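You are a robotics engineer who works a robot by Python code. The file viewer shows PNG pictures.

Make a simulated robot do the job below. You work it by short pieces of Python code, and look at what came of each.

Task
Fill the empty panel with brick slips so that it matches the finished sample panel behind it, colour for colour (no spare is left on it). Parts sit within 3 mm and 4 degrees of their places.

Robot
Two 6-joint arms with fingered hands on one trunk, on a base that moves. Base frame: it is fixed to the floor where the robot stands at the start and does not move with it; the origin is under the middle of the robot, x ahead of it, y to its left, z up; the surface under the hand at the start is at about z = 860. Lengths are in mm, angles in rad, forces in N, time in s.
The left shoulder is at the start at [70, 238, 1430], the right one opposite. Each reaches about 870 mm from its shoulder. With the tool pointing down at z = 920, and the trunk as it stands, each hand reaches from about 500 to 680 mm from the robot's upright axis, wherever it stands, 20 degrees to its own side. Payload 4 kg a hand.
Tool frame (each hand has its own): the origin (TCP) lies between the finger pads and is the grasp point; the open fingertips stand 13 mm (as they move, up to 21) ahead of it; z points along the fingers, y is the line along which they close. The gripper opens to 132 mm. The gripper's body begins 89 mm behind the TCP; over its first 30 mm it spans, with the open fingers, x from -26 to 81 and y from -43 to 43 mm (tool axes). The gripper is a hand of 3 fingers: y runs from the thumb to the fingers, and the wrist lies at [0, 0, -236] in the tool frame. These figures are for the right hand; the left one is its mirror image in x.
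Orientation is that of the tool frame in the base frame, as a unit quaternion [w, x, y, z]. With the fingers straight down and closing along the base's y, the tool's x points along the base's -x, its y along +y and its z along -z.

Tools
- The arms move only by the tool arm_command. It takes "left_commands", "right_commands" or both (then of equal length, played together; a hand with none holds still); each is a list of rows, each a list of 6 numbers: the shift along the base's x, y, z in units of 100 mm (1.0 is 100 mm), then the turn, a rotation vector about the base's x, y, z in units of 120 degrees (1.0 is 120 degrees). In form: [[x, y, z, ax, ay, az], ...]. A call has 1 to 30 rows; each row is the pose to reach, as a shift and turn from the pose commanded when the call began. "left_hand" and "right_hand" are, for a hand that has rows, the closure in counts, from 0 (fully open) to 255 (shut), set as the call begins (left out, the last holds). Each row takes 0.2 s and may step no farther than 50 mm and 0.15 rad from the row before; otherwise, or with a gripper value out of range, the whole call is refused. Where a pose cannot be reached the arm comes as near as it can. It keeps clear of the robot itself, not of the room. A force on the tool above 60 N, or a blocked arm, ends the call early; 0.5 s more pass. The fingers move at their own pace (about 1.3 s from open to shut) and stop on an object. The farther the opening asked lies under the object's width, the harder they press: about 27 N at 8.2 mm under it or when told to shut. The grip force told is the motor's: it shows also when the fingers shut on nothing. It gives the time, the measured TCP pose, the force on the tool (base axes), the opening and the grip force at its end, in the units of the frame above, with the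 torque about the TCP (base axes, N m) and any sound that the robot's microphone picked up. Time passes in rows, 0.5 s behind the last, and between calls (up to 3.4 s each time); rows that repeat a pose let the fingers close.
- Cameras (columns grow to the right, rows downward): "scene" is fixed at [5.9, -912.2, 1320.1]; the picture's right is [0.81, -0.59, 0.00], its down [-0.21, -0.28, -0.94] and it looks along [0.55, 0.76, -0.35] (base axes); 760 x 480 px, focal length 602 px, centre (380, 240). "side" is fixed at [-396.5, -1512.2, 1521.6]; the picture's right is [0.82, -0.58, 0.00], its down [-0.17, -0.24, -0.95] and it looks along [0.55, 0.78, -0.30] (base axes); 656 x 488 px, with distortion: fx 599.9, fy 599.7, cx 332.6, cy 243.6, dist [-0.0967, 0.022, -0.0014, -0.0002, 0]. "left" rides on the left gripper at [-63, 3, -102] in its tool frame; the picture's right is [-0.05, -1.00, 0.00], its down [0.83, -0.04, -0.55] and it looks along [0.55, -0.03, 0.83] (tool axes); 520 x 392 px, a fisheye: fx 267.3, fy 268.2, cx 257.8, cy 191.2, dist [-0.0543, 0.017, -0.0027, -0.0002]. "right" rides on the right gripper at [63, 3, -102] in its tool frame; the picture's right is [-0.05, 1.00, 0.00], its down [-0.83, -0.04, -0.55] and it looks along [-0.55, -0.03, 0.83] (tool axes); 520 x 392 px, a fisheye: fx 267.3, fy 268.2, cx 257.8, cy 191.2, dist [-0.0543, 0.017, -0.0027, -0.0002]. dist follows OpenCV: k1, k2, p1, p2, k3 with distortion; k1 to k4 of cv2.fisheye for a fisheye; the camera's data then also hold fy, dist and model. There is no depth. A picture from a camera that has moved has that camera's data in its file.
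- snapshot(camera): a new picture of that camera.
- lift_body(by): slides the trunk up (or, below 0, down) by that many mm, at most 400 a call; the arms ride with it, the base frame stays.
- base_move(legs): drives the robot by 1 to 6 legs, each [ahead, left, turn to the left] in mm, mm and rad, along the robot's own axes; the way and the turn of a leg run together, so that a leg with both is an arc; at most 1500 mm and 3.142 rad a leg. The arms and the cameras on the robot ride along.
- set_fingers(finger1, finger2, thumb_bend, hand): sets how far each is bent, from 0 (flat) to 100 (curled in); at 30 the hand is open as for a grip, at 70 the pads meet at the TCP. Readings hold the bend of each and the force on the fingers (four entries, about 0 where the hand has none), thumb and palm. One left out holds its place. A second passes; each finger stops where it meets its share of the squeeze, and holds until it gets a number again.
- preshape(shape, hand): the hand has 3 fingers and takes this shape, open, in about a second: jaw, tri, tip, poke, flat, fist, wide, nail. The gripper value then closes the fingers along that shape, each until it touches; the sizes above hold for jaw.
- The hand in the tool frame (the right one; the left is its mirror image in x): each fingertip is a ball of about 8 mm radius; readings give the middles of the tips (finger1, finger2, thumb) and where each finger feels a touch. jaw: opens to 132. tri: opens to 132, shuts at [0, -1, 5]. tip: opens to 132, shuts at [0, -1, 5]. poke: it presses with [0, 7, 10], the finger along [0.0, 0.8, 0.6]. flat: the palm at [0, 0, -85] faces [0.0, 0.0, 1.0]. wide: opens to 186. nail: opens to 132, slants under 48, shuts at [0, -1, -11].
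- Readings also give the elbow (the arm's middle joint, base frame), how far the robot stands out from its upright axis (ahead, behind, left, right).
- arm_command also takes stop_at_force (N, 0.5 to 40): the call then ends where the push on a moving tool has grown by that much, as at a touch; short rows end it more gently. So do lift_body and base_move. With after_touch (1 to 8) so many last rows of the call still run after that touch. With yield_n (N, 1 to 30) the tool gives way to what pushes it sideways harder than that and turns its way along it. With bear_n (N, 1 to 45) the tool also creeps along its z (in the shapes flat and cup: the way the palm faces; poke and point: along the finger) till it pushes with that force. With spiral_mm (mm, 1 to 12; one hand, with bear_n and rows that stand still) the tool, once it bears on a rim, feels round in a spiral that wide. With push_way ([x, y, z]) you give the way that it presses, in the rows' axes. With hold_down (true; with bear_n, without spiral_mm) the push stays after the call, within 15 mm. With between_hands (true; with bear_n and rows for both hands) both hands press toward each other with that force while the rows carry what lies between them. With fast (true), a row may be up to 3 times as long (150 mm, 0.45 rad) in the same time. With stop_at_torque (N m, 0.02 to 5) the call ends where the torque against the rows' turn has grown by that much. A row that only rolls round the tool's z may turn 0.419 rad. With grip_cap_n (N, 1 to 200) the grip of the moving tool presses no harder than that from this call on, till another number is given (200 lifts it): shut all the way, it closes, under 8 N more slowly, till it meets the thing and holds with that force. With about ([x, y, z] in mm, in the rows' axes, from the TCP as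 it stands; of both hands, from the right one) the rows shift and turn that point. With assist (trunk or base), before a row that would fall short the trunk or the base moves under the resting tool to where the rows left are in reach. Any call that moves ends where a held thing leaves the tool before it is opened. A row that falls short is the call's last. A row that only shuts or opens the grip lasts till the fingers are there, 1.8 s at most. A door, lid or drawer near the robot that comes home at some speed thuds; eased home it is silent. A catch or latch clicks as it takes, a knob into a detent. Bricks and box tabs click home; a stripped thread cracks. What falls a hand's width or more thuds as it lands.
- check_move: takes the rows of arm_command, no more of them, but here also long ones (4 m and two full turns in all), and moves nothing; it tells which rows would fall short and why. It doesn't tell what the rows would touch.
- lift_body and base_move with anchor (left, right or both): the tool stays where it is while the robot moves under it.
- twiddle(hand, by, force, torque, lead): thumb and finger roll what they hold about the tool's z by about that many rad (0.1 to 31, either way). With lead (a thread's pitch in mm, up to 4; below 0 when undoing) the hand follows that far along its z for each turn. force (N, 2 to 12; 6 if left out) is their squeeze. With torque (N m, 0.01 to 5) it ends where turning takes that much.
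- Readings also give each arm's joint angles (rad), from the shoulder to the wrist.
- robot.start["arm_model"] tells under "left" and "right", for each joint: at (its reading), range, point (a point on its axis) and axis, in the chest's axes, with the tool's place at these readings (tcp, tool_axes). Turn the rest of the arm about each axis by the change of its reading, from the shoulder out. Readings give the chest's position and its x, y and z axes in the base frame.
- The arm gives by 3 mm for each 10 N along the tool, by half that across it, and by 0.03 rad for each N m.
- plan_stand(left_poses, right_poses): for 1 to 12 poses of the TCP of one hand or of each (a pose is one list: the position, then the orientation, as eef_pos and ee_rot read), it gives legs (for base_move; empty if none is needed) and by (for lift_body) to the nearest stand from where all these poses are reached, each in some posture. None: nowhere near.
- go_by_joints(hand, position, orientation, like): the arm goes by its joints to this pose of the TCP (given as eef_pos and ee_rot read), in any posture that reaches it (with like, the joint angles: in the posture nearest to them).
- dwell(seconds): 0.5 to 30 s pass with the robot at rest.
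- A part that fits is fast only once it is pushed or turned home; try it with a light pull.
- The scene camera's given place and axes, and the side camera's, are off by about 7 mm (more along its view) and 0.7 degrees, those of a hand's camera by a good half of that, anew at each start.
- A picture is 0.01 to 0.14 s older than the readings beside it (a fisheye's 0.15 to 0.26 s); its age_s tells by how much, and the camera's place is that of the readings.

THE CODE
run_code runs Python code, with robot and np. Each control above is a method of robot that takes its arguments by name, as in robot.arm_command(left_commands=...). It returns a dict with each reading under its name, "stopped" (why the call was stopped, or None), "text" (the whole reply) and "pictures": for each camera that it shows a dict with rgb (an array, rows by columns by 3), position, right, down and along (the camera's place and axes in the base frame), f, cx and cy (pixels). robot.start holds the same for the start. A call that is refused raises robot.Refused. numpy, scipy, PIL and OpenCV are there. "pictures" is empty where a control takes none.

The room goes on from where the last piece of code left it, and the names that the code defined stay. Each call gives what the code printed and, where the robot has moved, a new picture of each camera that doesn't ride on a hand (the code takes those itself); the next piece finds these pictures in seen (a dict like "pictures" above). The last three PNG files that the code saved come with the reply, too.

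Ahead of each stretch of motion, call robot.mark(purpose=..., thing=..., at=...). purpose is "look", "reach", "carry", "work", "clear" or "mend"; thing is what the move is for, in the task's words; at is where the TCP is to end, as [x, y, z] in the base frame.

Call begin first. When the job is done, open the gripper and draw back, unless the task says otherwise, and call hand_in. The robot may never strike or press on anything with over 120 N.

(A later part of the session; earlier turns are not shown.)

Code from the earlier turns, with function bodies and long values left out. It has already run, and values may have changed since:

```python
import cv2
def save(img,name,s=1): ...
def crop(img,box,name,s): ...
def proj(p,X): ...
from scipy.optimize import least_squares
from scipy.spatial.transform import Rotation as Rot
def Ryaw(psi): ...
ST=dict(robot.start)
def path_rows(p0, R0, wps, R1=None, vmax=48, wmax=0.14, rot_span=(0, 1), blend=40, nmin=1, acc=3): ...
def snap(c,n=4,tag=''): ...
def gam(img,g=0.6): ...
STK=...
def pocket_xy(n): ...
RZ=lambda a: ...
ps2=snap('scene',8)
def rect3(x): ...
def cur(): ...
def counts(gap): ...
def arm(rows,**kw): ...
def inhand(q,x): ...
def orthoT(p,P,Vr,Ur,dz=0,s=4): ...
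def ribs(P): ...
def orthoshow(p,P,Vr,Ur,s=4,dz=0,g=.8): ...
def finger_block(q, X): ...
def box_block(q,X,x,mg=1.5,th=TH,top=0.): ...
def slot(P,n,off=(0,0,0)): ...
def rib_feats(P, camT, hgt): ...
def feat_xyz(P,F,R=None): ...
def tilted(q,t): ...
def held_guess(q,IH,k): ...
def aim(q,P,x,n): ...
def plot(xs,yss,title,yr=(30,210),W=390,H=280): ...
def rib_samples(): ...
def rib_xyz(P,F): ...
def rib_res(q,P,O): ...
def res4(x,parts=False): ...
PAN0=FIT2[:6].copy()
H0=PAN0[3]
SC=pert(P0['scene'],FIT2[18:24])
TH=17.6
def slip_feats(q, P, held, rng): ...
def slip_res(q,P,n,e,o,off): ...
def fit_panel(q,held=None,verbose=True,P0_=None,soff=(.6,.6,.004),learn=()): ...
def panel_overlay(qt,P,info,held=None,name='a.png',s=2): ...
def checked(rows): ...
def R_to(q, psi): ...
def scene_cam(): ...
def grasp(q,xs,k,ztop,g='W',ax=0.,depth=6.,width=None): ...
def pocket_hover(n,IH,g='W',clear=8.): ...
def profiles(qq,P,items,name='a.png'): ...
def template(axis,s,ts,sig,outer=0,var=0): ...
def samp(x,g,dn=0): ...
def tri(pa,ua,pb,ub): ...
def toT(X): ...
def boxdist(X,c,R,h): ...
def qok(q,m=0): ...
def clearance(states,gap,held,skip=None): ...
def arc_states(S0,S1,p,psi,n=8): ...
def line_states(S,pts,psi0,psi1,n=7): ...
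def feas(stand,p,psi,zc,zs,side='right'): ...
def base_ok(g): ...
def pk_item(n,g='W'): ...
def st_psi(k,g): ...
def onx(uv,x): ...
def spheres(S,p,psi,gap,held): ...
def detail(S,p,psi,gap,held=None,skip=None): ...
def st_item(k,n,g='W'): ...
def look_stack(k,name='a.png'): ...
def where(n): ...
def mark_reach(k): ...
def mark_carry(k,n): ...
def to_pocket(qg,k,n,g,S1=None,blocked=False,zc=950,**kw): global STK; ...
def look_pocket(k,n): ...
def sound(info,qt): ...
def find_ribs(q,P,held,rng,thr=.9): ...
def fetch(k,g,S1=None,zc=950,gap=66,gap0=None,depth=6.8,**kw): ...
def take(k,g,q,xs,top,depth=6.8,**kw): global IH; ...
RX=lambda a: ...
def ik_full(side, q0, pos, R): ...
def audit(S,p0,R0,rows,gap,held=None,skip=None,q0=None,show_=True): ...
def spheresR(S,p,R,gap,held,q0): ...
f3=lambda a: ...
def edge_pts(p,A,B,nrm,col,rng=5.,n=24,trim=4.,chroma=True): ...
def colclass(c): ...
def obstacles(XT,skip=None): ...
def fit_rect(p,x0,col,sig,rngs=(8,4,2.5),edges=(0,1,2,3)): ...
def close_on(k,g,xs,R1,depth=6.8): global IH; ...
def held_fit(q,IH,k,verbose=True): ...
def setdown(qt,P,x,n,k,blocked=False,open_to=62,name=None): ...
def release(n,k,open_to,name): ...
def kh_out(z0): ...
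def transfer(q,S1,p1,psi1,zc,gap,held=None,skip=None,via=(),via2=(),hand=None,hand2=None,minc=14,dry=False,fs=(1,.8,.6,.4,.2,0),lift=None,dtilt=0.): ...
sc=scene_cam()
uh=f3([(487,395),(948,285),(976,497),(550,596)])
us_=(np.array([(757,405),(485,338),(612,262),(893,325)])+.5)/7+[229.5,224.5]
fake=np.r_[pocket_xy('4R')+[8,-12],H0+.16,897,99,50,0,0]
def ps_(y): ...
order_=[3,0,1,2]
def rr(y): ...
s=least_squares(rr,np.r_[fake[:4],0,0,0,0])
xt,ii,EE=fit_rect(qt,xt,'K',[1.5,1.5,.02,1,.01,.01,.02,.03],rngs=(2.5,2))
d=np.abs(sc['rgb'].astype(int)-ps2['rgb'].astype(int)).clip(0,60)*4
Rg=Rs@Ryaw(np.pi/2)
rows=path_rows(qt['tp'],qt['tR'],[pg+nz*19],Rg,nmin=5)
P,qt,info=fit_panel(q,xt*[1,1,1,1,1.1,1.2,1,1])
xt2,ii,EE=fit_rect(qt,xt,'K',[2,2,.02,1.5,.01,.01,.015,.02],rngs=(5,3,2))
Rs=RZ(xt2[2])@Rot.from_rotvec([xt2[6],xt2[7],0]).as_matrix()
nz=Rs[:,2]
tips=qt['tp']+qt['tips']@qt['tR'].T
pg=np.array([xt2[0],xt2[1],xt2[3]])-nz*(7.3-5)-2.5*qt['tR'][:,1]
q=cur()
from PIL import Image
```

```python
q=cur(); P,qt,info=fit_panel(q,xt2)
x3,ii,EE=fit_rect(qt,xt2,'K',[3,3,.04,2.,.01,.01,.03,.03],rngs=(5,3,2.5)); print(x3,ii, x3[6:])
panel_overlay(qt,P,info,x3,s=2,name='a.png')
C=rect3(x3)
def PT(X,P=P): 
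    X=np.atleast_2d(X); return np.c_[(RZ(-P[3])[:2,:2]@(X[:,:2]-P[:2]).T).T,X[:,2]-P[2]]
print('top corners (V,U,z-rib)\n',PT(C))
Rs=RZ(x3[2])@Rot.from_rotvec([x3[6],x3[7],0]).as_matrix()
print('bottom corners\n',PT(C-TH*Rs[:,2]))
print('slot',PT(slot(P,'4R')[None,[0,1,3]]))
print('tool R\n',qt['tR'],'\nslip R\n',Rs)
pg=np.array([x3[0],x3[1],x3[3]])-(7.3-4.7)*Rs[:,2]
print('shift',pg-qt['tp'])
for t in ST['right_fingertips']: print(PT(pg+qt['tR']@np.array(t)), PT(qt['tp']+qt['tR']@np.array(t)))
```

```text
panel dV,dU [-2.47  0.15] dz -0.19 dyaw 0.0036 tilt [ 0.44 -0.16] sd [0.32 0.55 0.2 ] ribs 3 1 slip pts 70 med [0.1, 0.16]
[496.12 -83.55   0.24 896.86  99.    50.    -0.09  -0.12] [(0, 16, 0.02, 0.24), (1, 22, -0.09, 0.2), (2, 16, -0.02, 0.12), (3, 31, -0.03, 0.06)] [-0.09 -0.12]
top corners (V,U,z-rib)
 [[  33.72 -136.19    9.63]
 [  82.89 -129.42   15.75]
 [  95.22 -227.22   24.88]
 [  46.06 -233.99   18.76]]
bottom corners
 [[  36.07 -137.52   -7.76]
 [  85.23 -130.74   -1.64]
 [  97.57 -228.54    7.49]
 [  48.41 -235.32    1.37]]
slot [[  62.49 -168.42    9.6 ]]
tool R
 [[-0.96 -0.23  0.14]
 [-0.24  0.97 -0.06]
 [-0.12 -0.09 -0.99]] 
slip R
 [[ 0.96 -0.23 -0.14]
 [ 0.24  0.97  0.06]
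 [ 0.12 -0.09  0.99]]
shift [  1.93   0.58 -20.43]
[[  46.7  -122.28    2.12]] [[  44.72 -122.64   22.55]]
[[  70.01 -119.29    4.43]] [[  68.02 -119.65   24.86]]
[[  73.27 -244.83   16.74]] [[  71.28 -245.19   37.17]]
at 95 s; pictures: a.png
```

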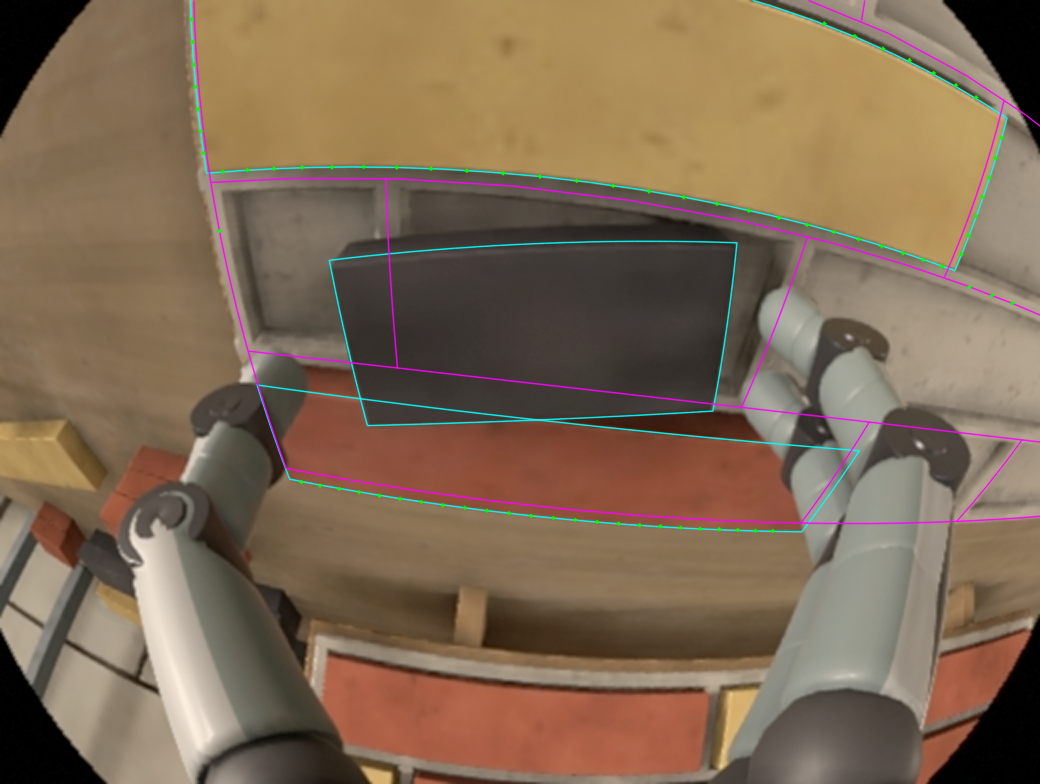

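```python
pg=np.array([x3[0],x3[1],x3[3]])-(6.5-4.7)*Rs[:,2]
d=pg-qt['tp']; uneg=-Rs[:,1]*1.8
robot.mark(purpose='mend',thing='black half brick slip lying askew on its pocket',at=(pg+uneg).round(0).tolist())
f=np.array([.3,.58,.8,.93,1.]); fx=np.array([.7,1,1,1,1]); fu=np.array([0,0,.6,1,1])
rows=np.c_[(np.outer(fx,[d[0],d[1],0])+np.outer(f,[0,0,d[2]])+np.outer(fu,uneg))/100,np.zeros((5,3))]
print(rows*100)
r=arm(rows,stop_at_force=5)
q=cur(); P,qt,info=fit_panel(q,x3)
x4,ii,EE=fit_rect(qt,x3,'K',[3,3,.04,2.,.01,.01,.03,.03],rngs=(5,3,2.5)); print(x4,ii, x4[6:]); print('in hand',inhand(qt,x4)[0], ST['right_finger forces'],ST['right_force'])
panel_overlay(qt,P,info,x4,s=2,name='a.png')
```

```text
[[  1.28   0.44  -5.89   0.     0.     0.  ]
 [  1.82   0.63 -11.39   0.     0.     0.  ]
 [  2.07  -0.42 -15.61   0.     0.     0.  ]
 [  2.24  -1.11 -18.1    0.     0.     0.  ]
 [  2.24  -1.11 -19.47   0.     0.     0.  ]]
right t 96.8 pos [496.7 -85.4 894.7] yaw 1.806 tilt [136.29 -63.83] F [0.5, -0.1, -0.1] T [0.01, 0.02, 0.03] gap 106.4 grip 0.1 q [-0.257, -0.105, 0.0, 1.972, -0.244, -1.662, -1.04] stop None
panel dV,dU [-0.67  1.53] dz 0.18 dyaw -0.0007 tilt [-0.05 -0.78] sd [0.38 0.75 0.26] ribs 1 0 slip pts 61 med [0.2, 0.09]
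[491.88 -81.61   0.25 900.42  99.    50.    -0.08  -0.14] [(1, 24, -0.03, 0.11), (2, 16, 0.01, 0.13), (3, 15, -0.07, 0.31)] [-0.08 -0.14]
in hand [ 3.82  4.03 -6.62] [0.0, 0.1, 0.1, 0.0, 0.0, 0.0] [0.5, -0.1, -0.1]
at 97 s; pictures: scene, side, a.png
```

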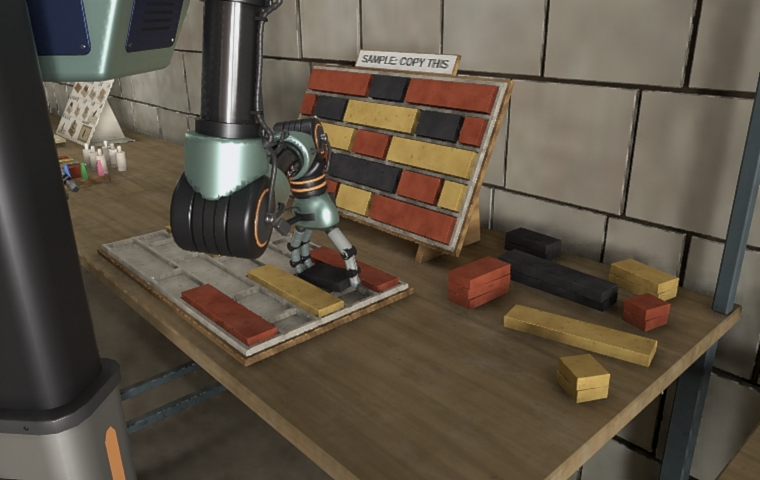

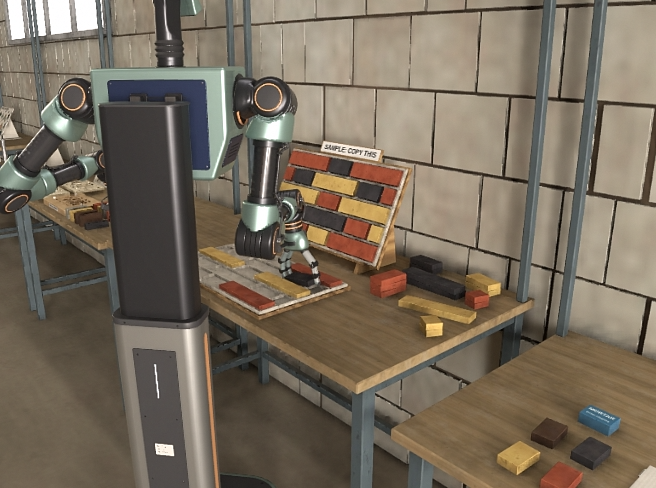

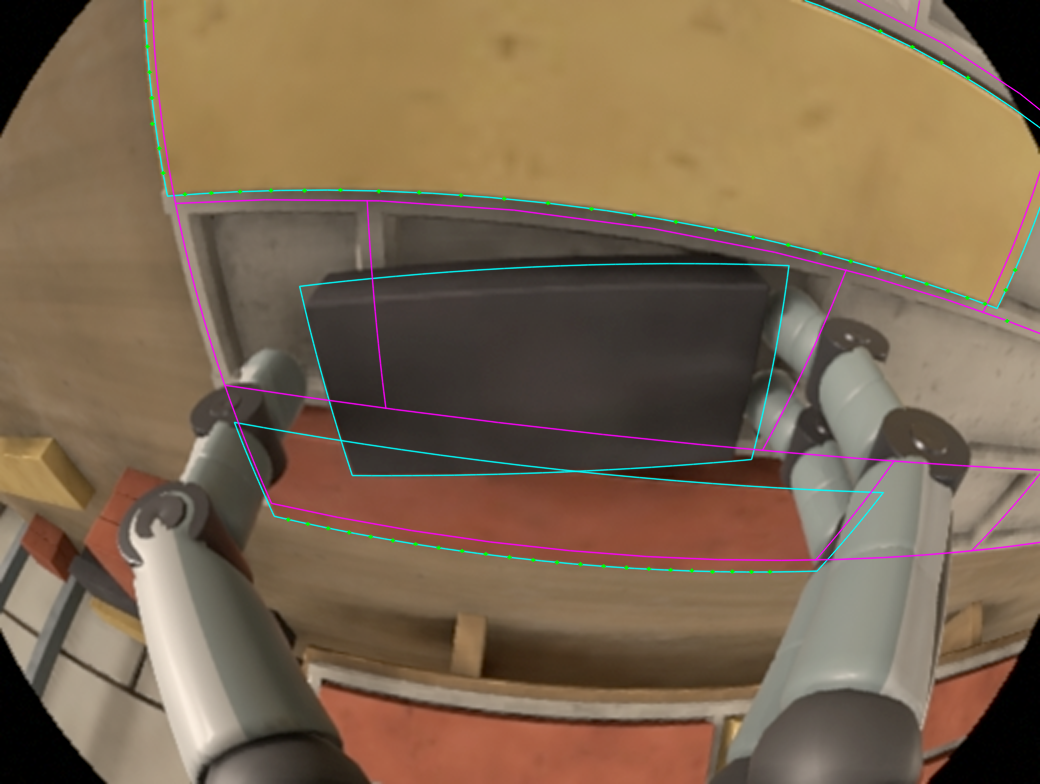

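```python
r=arm([[0]*6],right_hand=counts(93))
q=cur(); print(ST['right_fingertips'],ST['right_finger forces'],ST['right_touch'])
Image.fromarray(cv2.resize(gam(q['rgb'],.6),None,fx=2.5,fy=2.5,interpolation=cv2.INTER_CUBIC)).save('a.png')
```

```text
right t 98.1 pos [496.6 -84.9 895.1] yaw 1.806 tilt [136.29 -63.83] F [0.0, 0.1, 0.0] T [0.03, 0.0, 0.03] gap 93.2 grip 7.8 q [-0.257, -0.106, 0.0, 1.974, -0.246, -1.662, -1.04] stop None
[[11.8, 55.8, 5.2], [-12.2, 55.0, 5.5], [-0.4, -57.3, 5.0]] [6.7, 6.7, 0.0, 0.1, 13.0, 0.0] [[11.6, 48.8, 4.6], [-11.7, 48.9, 5.8], [-0.2, -51.5, 2.3]]
at 98 s; pictures: scene, side, a.png
```

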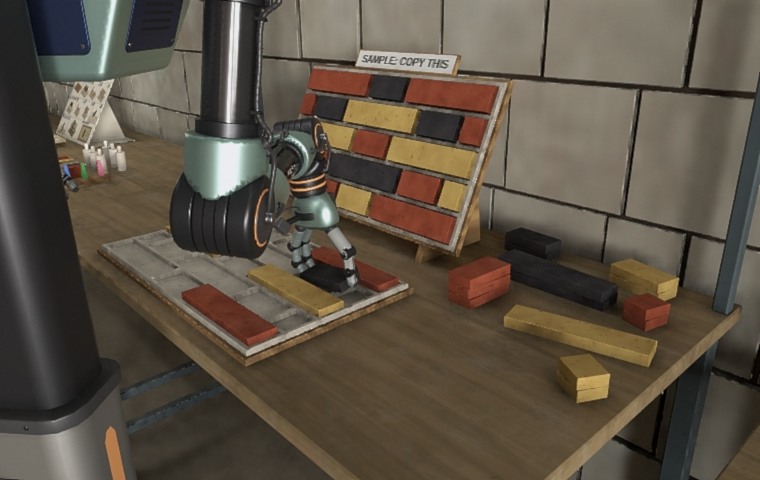

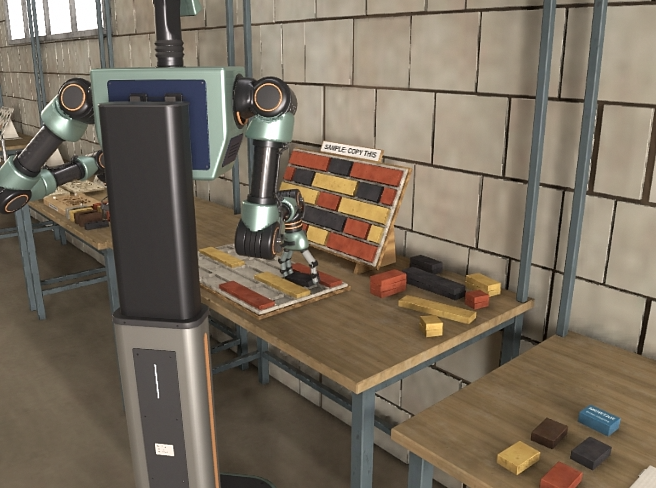

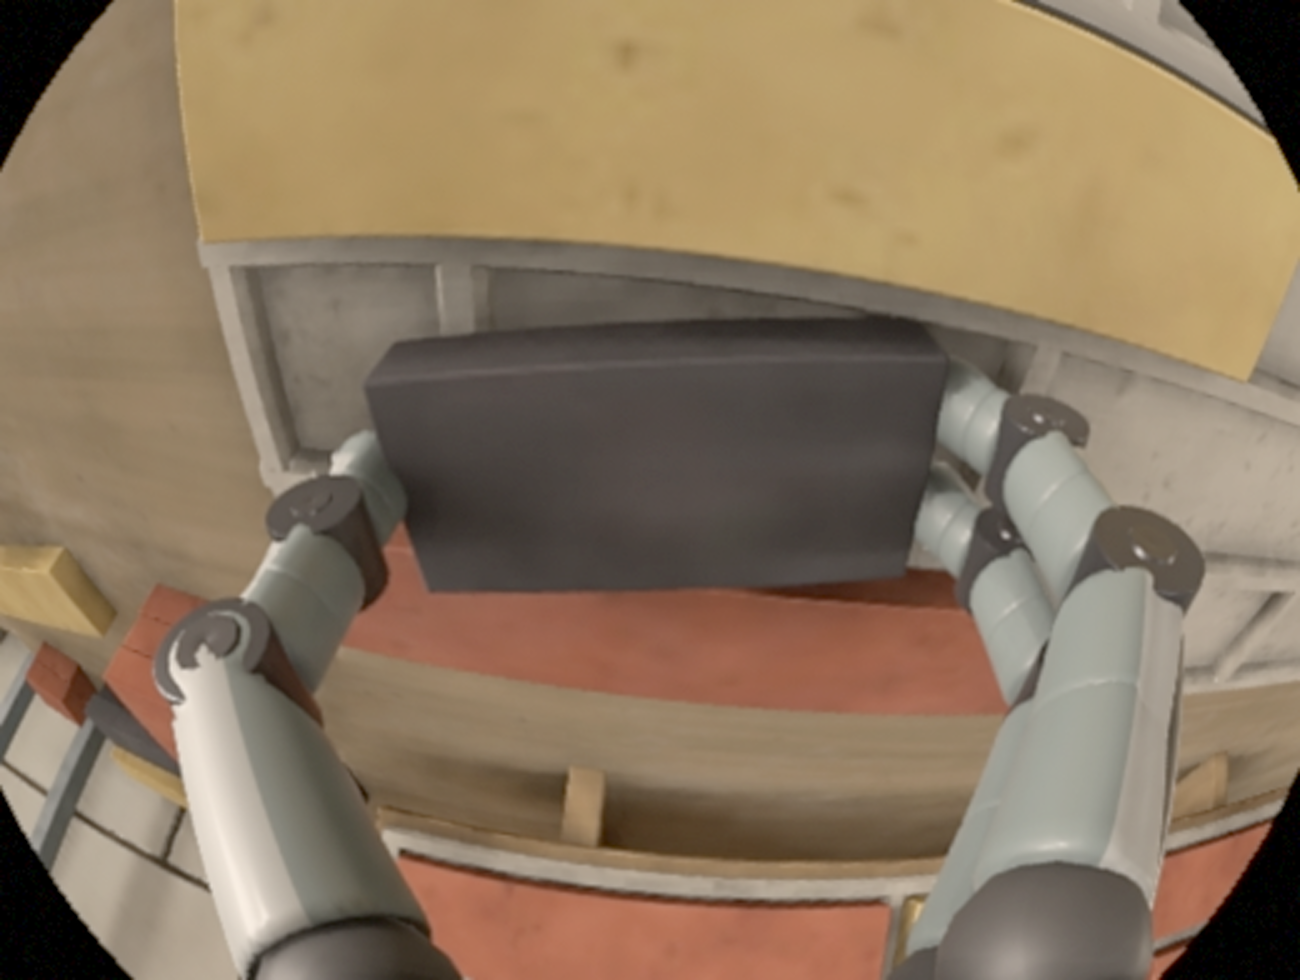

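```python
P,qt,info=fit_panel(q,x3)
uv=(np.array([[948,358],[903,577],[428,591],[366,385]])+.5)/2.5-.5
def rs(y): 
    x=np.r_[y[:4],99,50,y[4:]]; return (proj(qt,rect3(x))-uv).ravel()
s=least_squares(rs,np.r_[x3[:4],x3[6:]]); x5=np.r_[s.x[:4],99,50,s.x[4:]]; print(x5,x5[6:]*1000,s.fun); print(inhand(qt,x5))
x6,ii,EE=fit_rect(qt,x5,'K',[1,1,.02,1.,.01,.01,.02,.02],rngs=(2,1.5)); print(x6,ii,inhand(qt,x6))
panel_overlay(qt,P,info,x5,s=2,name='a.png')
print(PT(rect3(x5),P))
```

```text
panel dV,dU [-1.08  0.98] dz 1.13 dyaw -0.0007 tilt [-0.06 -1.26] sd [0.37 0.58 0.25] ribs 2 1 slip pts 60 med [0.33, 0.12]
[499.38 -84.61   0.24 897.13  99.    50.    -0.08  -0.08] [-83.03 -77.7 ] [ 0.12  0.14 -0.72  0.07  1.46  0.68 -0.85 -0.87]
(array([-2.17, -0.74, -1.67]), array([[-1.  ,  0.  , -0.04],
       [ 0.  ,  1.  , -0.01],
       [ 0.04, -0.01, -1.  ]]))
[497.95 -85.45   0.25 897.77  99.    50.    -0.07  -0.11] [(0, 1, 0.1, 0.1), (1, 24, -0.01, 0.1), (2, 7, 0.01, 0.12), (3, 23, -0.04, 0.11)] (array([-0.67, -1.29, -2.45]), array([[-1.  ,  0.01, -0.01],
       [ 0.01,  1.  , -0.02],
       [ 0.01, -0.02, -1.  ]]))
[[  35.85 -138.18   10.16]
 [  85.23 -131.33   14.03]
 [  98.15 -229.14   22.24]
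 [  48.78 -235.99   18.36]]
at 98 s; pictures: a.png
```

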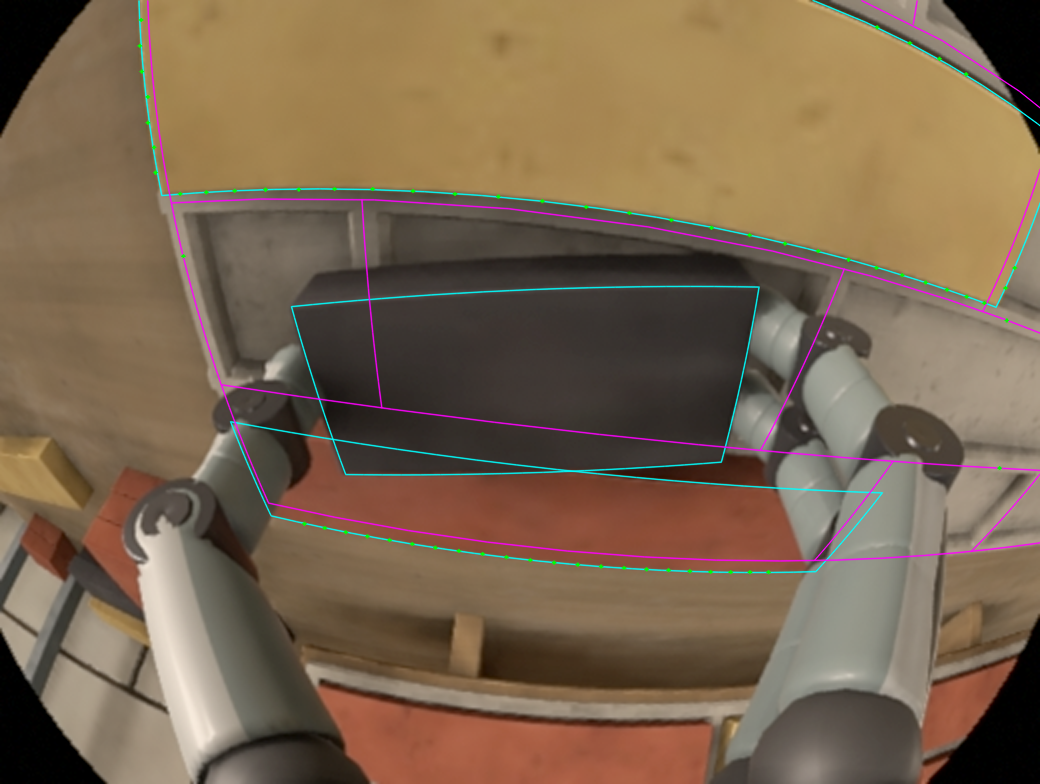

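```python
xm=(x5+x6)/2; IH=inhand(qt,xm); print(IH)
Rt=Ryaw(H0+np.pi/2); rv=Rot.from_matrix(Rt@q['tR'].T).as_rotvec(); print(rv)
s_=slot(P,'4R'); tgt=np.r_[s_[:2],P[2]+6+TH]-Rt@IH[0]; d=tgt-qt['tp']; print(d)
fr=np.array([.15,.45,.75,.95,1]); fx=np.array([0,.2,.55,.88,1]); fz=np.array([4,8,9,(9+d[2])/2,d[2]])
rows=np.c_[np.outer(fx,d[:2])/100,fz/100,np.outer(fr,rv)/np.radians(120)]
r=arm(checked(rows))
print(ST['right_finger forces'],ST['right_touch'])
qt,P,x,info=look_pocket('KH','4R')
```

```text
(array([-1.42, -1.01, -2.06]), array([[-1.  ,  0.01, -0.03],
       [ 0.01,  1.  , -0.02],
       [ 0.03, -0.02, -1.  ]]))
[ 0.07  0.13 -0.13]
[-5.62 15.44  7.32]
right t 99.6 pos [491.  -70.4 901.7] yaw 1.683 tilt [-3.88 -2.22] F [-0.8, 0.0, -1.5] T [-0.04, -0.02, -0.02] gap 94.2 grip 3.2 q [-0.199, -0.017, 0.0, 1.958, -0.016, -1.761, -0.859] stop None
[2.0, 2.1, 0.1, 0.0, 4.3, 0.0] [[11.7, 47.8, 5.7], [-11.5, 48.0, 4.7], [-0.3, -51.9, 2.1]]
panel dV,dU [-0.73  0.95] dz 1.70 dyaw 0.0010 tilt [ 0.89 -1.  ] sd [0.29 0.54 0.18] ribs 5 2 slip pts 68 med [0.21, 0.22]
held in hand [-1.7  -1.78 -2.56] was [-1.42 -1.01 -2.06] yaw in hand -1.5640 pitch,roll [18.69 28.39] [(0, 3, -0.22, 0.22), (1, 7, 0.29, 0.35), (2, 8, -0.08, 0.13), (3, 32, 0.06, 0.08)]
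aim [1.05 2.52] -0.0089 underside 6.1
at 100 s; pictures: scene, side, b.png
```

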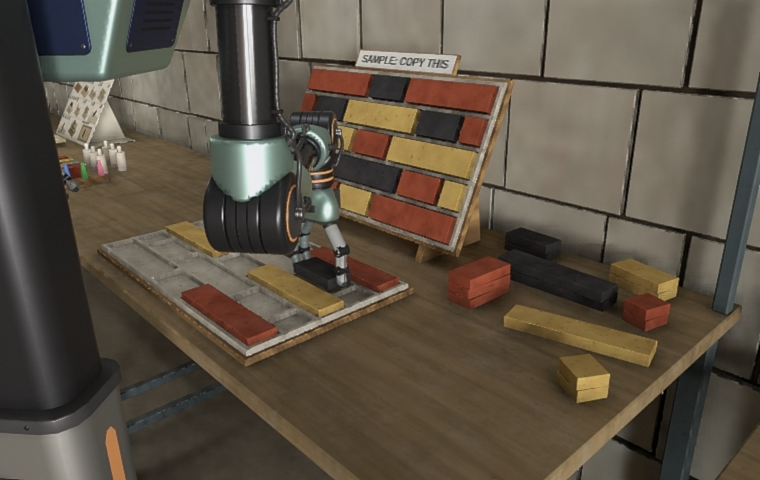

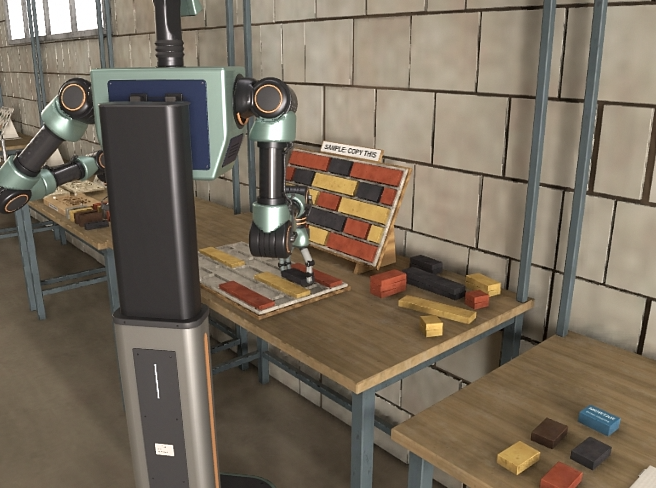

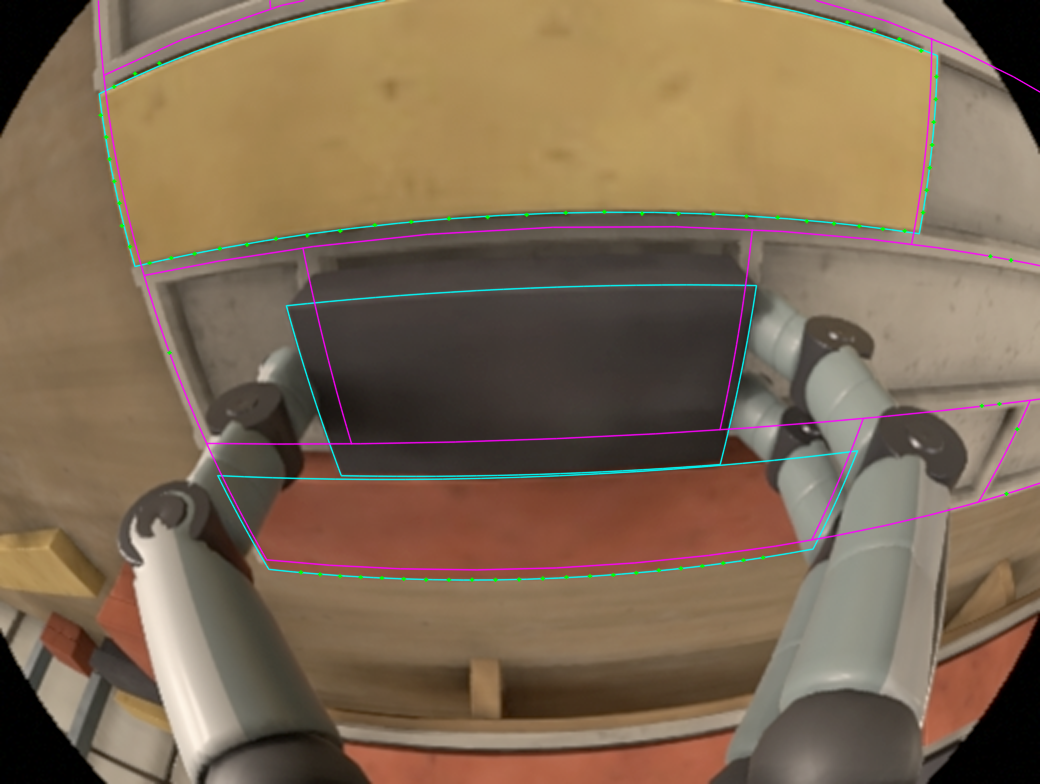

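```python
ok=setdown(qt,P,x,'4R','KH',open_to=109,name='black half brick slip in its pocket'); print(ok)
```

```text
set: shift [1.05 2.52] -0.0089 dz -7.2 underside then -1.1 over the ribs
right t 100.7 pos [492.2 -68.7 895.4] yaw 1.673 tilt [-3.89 -2.2 ] F [-0.6, -0.6, -2.3] T [0.01, 0.0, -0.03] gap 94.2 grip 3.2 q [-0.19, -0.021, 0.0, 1.929, -0.019, -1.742, -0.852] stop None
panel dV,dU [-0.34  0.99] dz 0.82 dyaw -0.0001 tilt [ 1.68 -1.21] sd [0.29 0.54 0.16] ribs 5 2 slip pts 68 med [0.64, 0.19]
held in hand [ 0.01 -1.04 -3.74] was [-1.42 -1.01 -2.06] yaw in hand -1.5647 pitch,roll [16.31 25.01] [(0, 1, 1.49, 1.49), (1, 33, -0.05, 0.3), (2, 7, 0.0, 0.16), (3, 32, -0.04, 0.08)]
left over [ 0.48 -0.75] 0.0001 underside 1.0
right t 102.0 pos [492.5 -68.6 895.7] yaw 1.673 tilt [-3.89 -2.2 ] F [0.0, 0.7, 0.7] T [0.01, 0.0, 0.03] gap 108.6 grip 0.1 q [-0.188, -0.019, 0.0, 1.929, -0.017, -1.742, -0.85] stop None
panel dV,dU [-0.16  0.82] dz 1.74 dyaw -0.0004 tilt [ 2.21 -1.33] sd [0.25 0.49 0.16] ribs 6 3 slip pts 90 med [0.4, 0.25]
laid 4R [-0.81  0.73 -0.01] -0.0075
  own fit dz 0.4 [-1.11  0.76] [(0, 10, -0.01, 0.14), (1, 33, -0.01, 0.28), (2, 14, -0.02, 0.07), (3, 33, 0.02, 0.09)]
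True
at 102 s; pictures: scene, side, a.png
```

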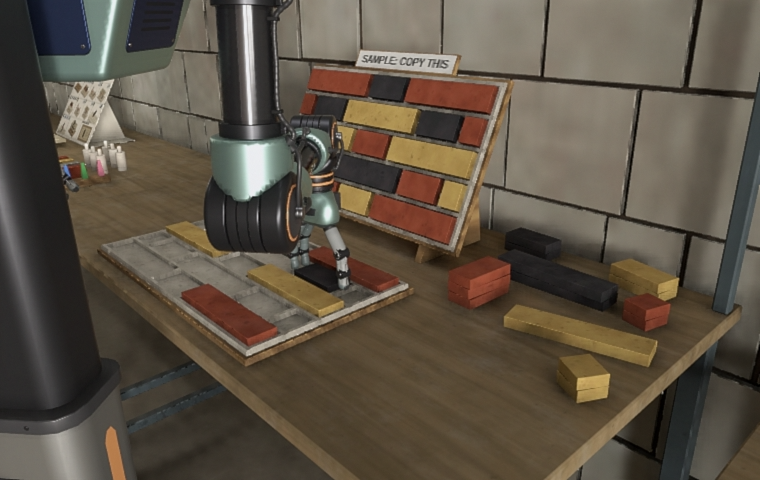

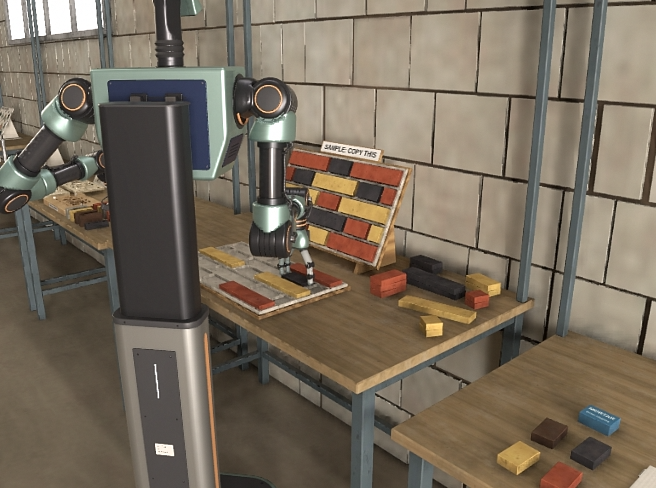

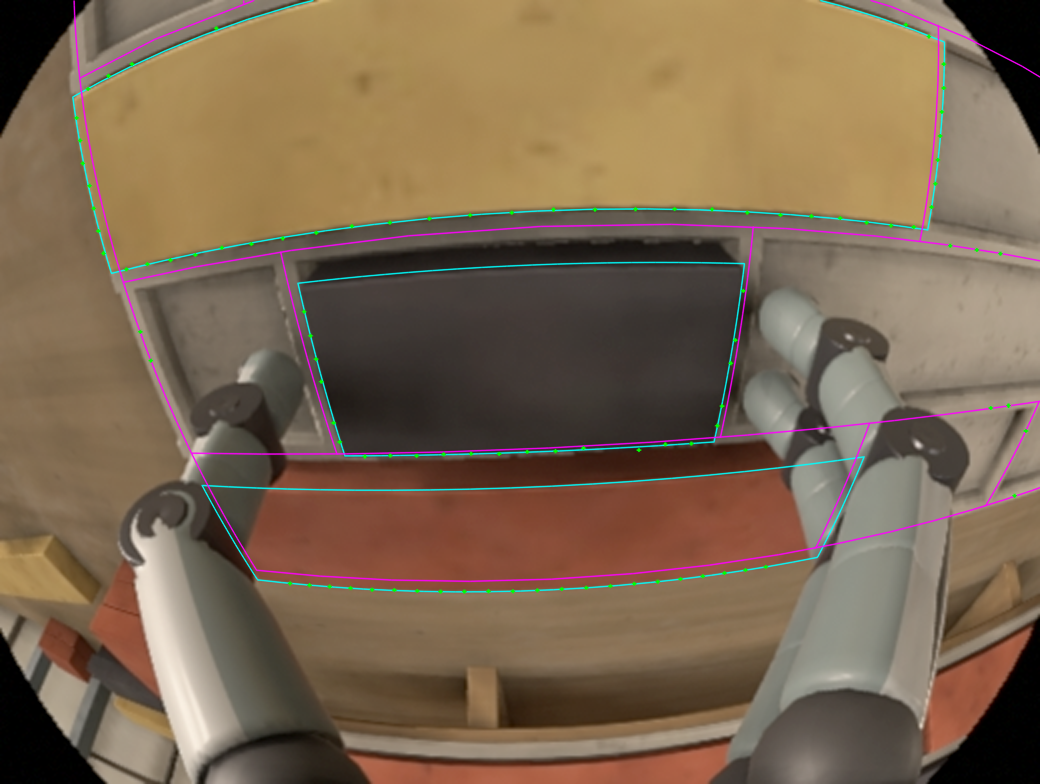

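```python
pp=robot.start['pictures']; print(pp.keys())
a=pp['scene']['rgb']; b=pp['side']['rgb']
Image.fromarray(cv2.resize(gam(a,.8),None,fx=2,fy=2,interpolation=cv2.INTER_CUBIC)).save('a.png')
Image.fromarray(cv2.resize(gam(b,.8),None,fx=2,fy=2,interpolation=cv2.INTER_CUBIC)).save('b.png')
l=snap('left',5)
Image.fromarray(cv2.resize(gam(l['rgb'],.8),None,fx=2.5,fy=2.5,interpolation=cv2.INTER_CUBIC)).save('c.png')
print(STK)
```

```text
dict_keys(['scene', 'right', 'left', 'side'])
{'RL': {'k': 'L', 'n': 0, 's': [(68, 487), (190, 455), (583, 735), (443, 782)], 'r': [(800, 445), (780, 540), (337, 502), (342, 402)], 'b': [(448, 890), (580, 838), (66, 577)], 'c': array([ 499.5 , -348.  ,   -0.09])}, 'YL': {'k': 'L', 'n': 1, 's': [(655, 428), (712, 376), (1357, 535), (1315, 598)], 'r': [(546, 742), (574, 835), (217, 936), (178, 868)], 'b': [(648, 570), (1298, 752)], 'c': array([ 705.08, -449.38,    0.32])}, 'KL': {'k': 'L', 'n': 2, 's': [(622, 257), (692, 222), (1160, 382), (1088, 420)], 'r': [(746, 950), (428, 997)], 'b': [], 'c': array([ 816.62, -316.43,    0.08])}, 'RH': {'k': 'H', 'n': 3, 's': [(400, 320), (577, 253), (678, 290), (497, 360)], 'r': [(772, 742), (745, 882), (668, 890), (682, 748)], 'b': [(495, 492), (397, 450)], 'c': array([ 692.88, -259.44,    1.62])}, 'KH': {'k': 'H', 'n': 2, 's': [(657, 112), (722, 88), (910, 140), (845, 170)], 'r': [(815, 1015), (803, 1050), (682, 1073)], 'b': [(652, 220)], 'c': array([ 917.94, -184.22,    0.08])}, 'YH': {'k': 'H', 'n': 2, 's': [(1130, 290), (1218, 263), (1437, 352), (1342, 380)], 'r': [(508, 1048), (497, 1088), (360, 1084)], 'b': [(1425, 433)], 'c': array([ 933.29, -414.21,   -0.15])}, 'RQ': {'k': 'Q', 'n': 2, 's': [(1190, 450), (1295, 419), (1397, 467), (1288, 497)], 'r': [(367, 960), (356, 1008), (290, 1004)], 'b':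 [], 'c': array([ 829.62, -482.35,   -0.21])}, 'YQ': {'k': 'Q', 'n': 2, 's': [(895, 710), (1033, 693), (1125, 783), (977, 800)], 'r': [(255, 660), (223, 735), (133, 703), (163, 628)], 'b': [(977, 914), (1116, 888)], 'c': array([ 601.74, -533.47,    1.14])}}
at 102 s; pictures: a.png, b.png, c.png
```

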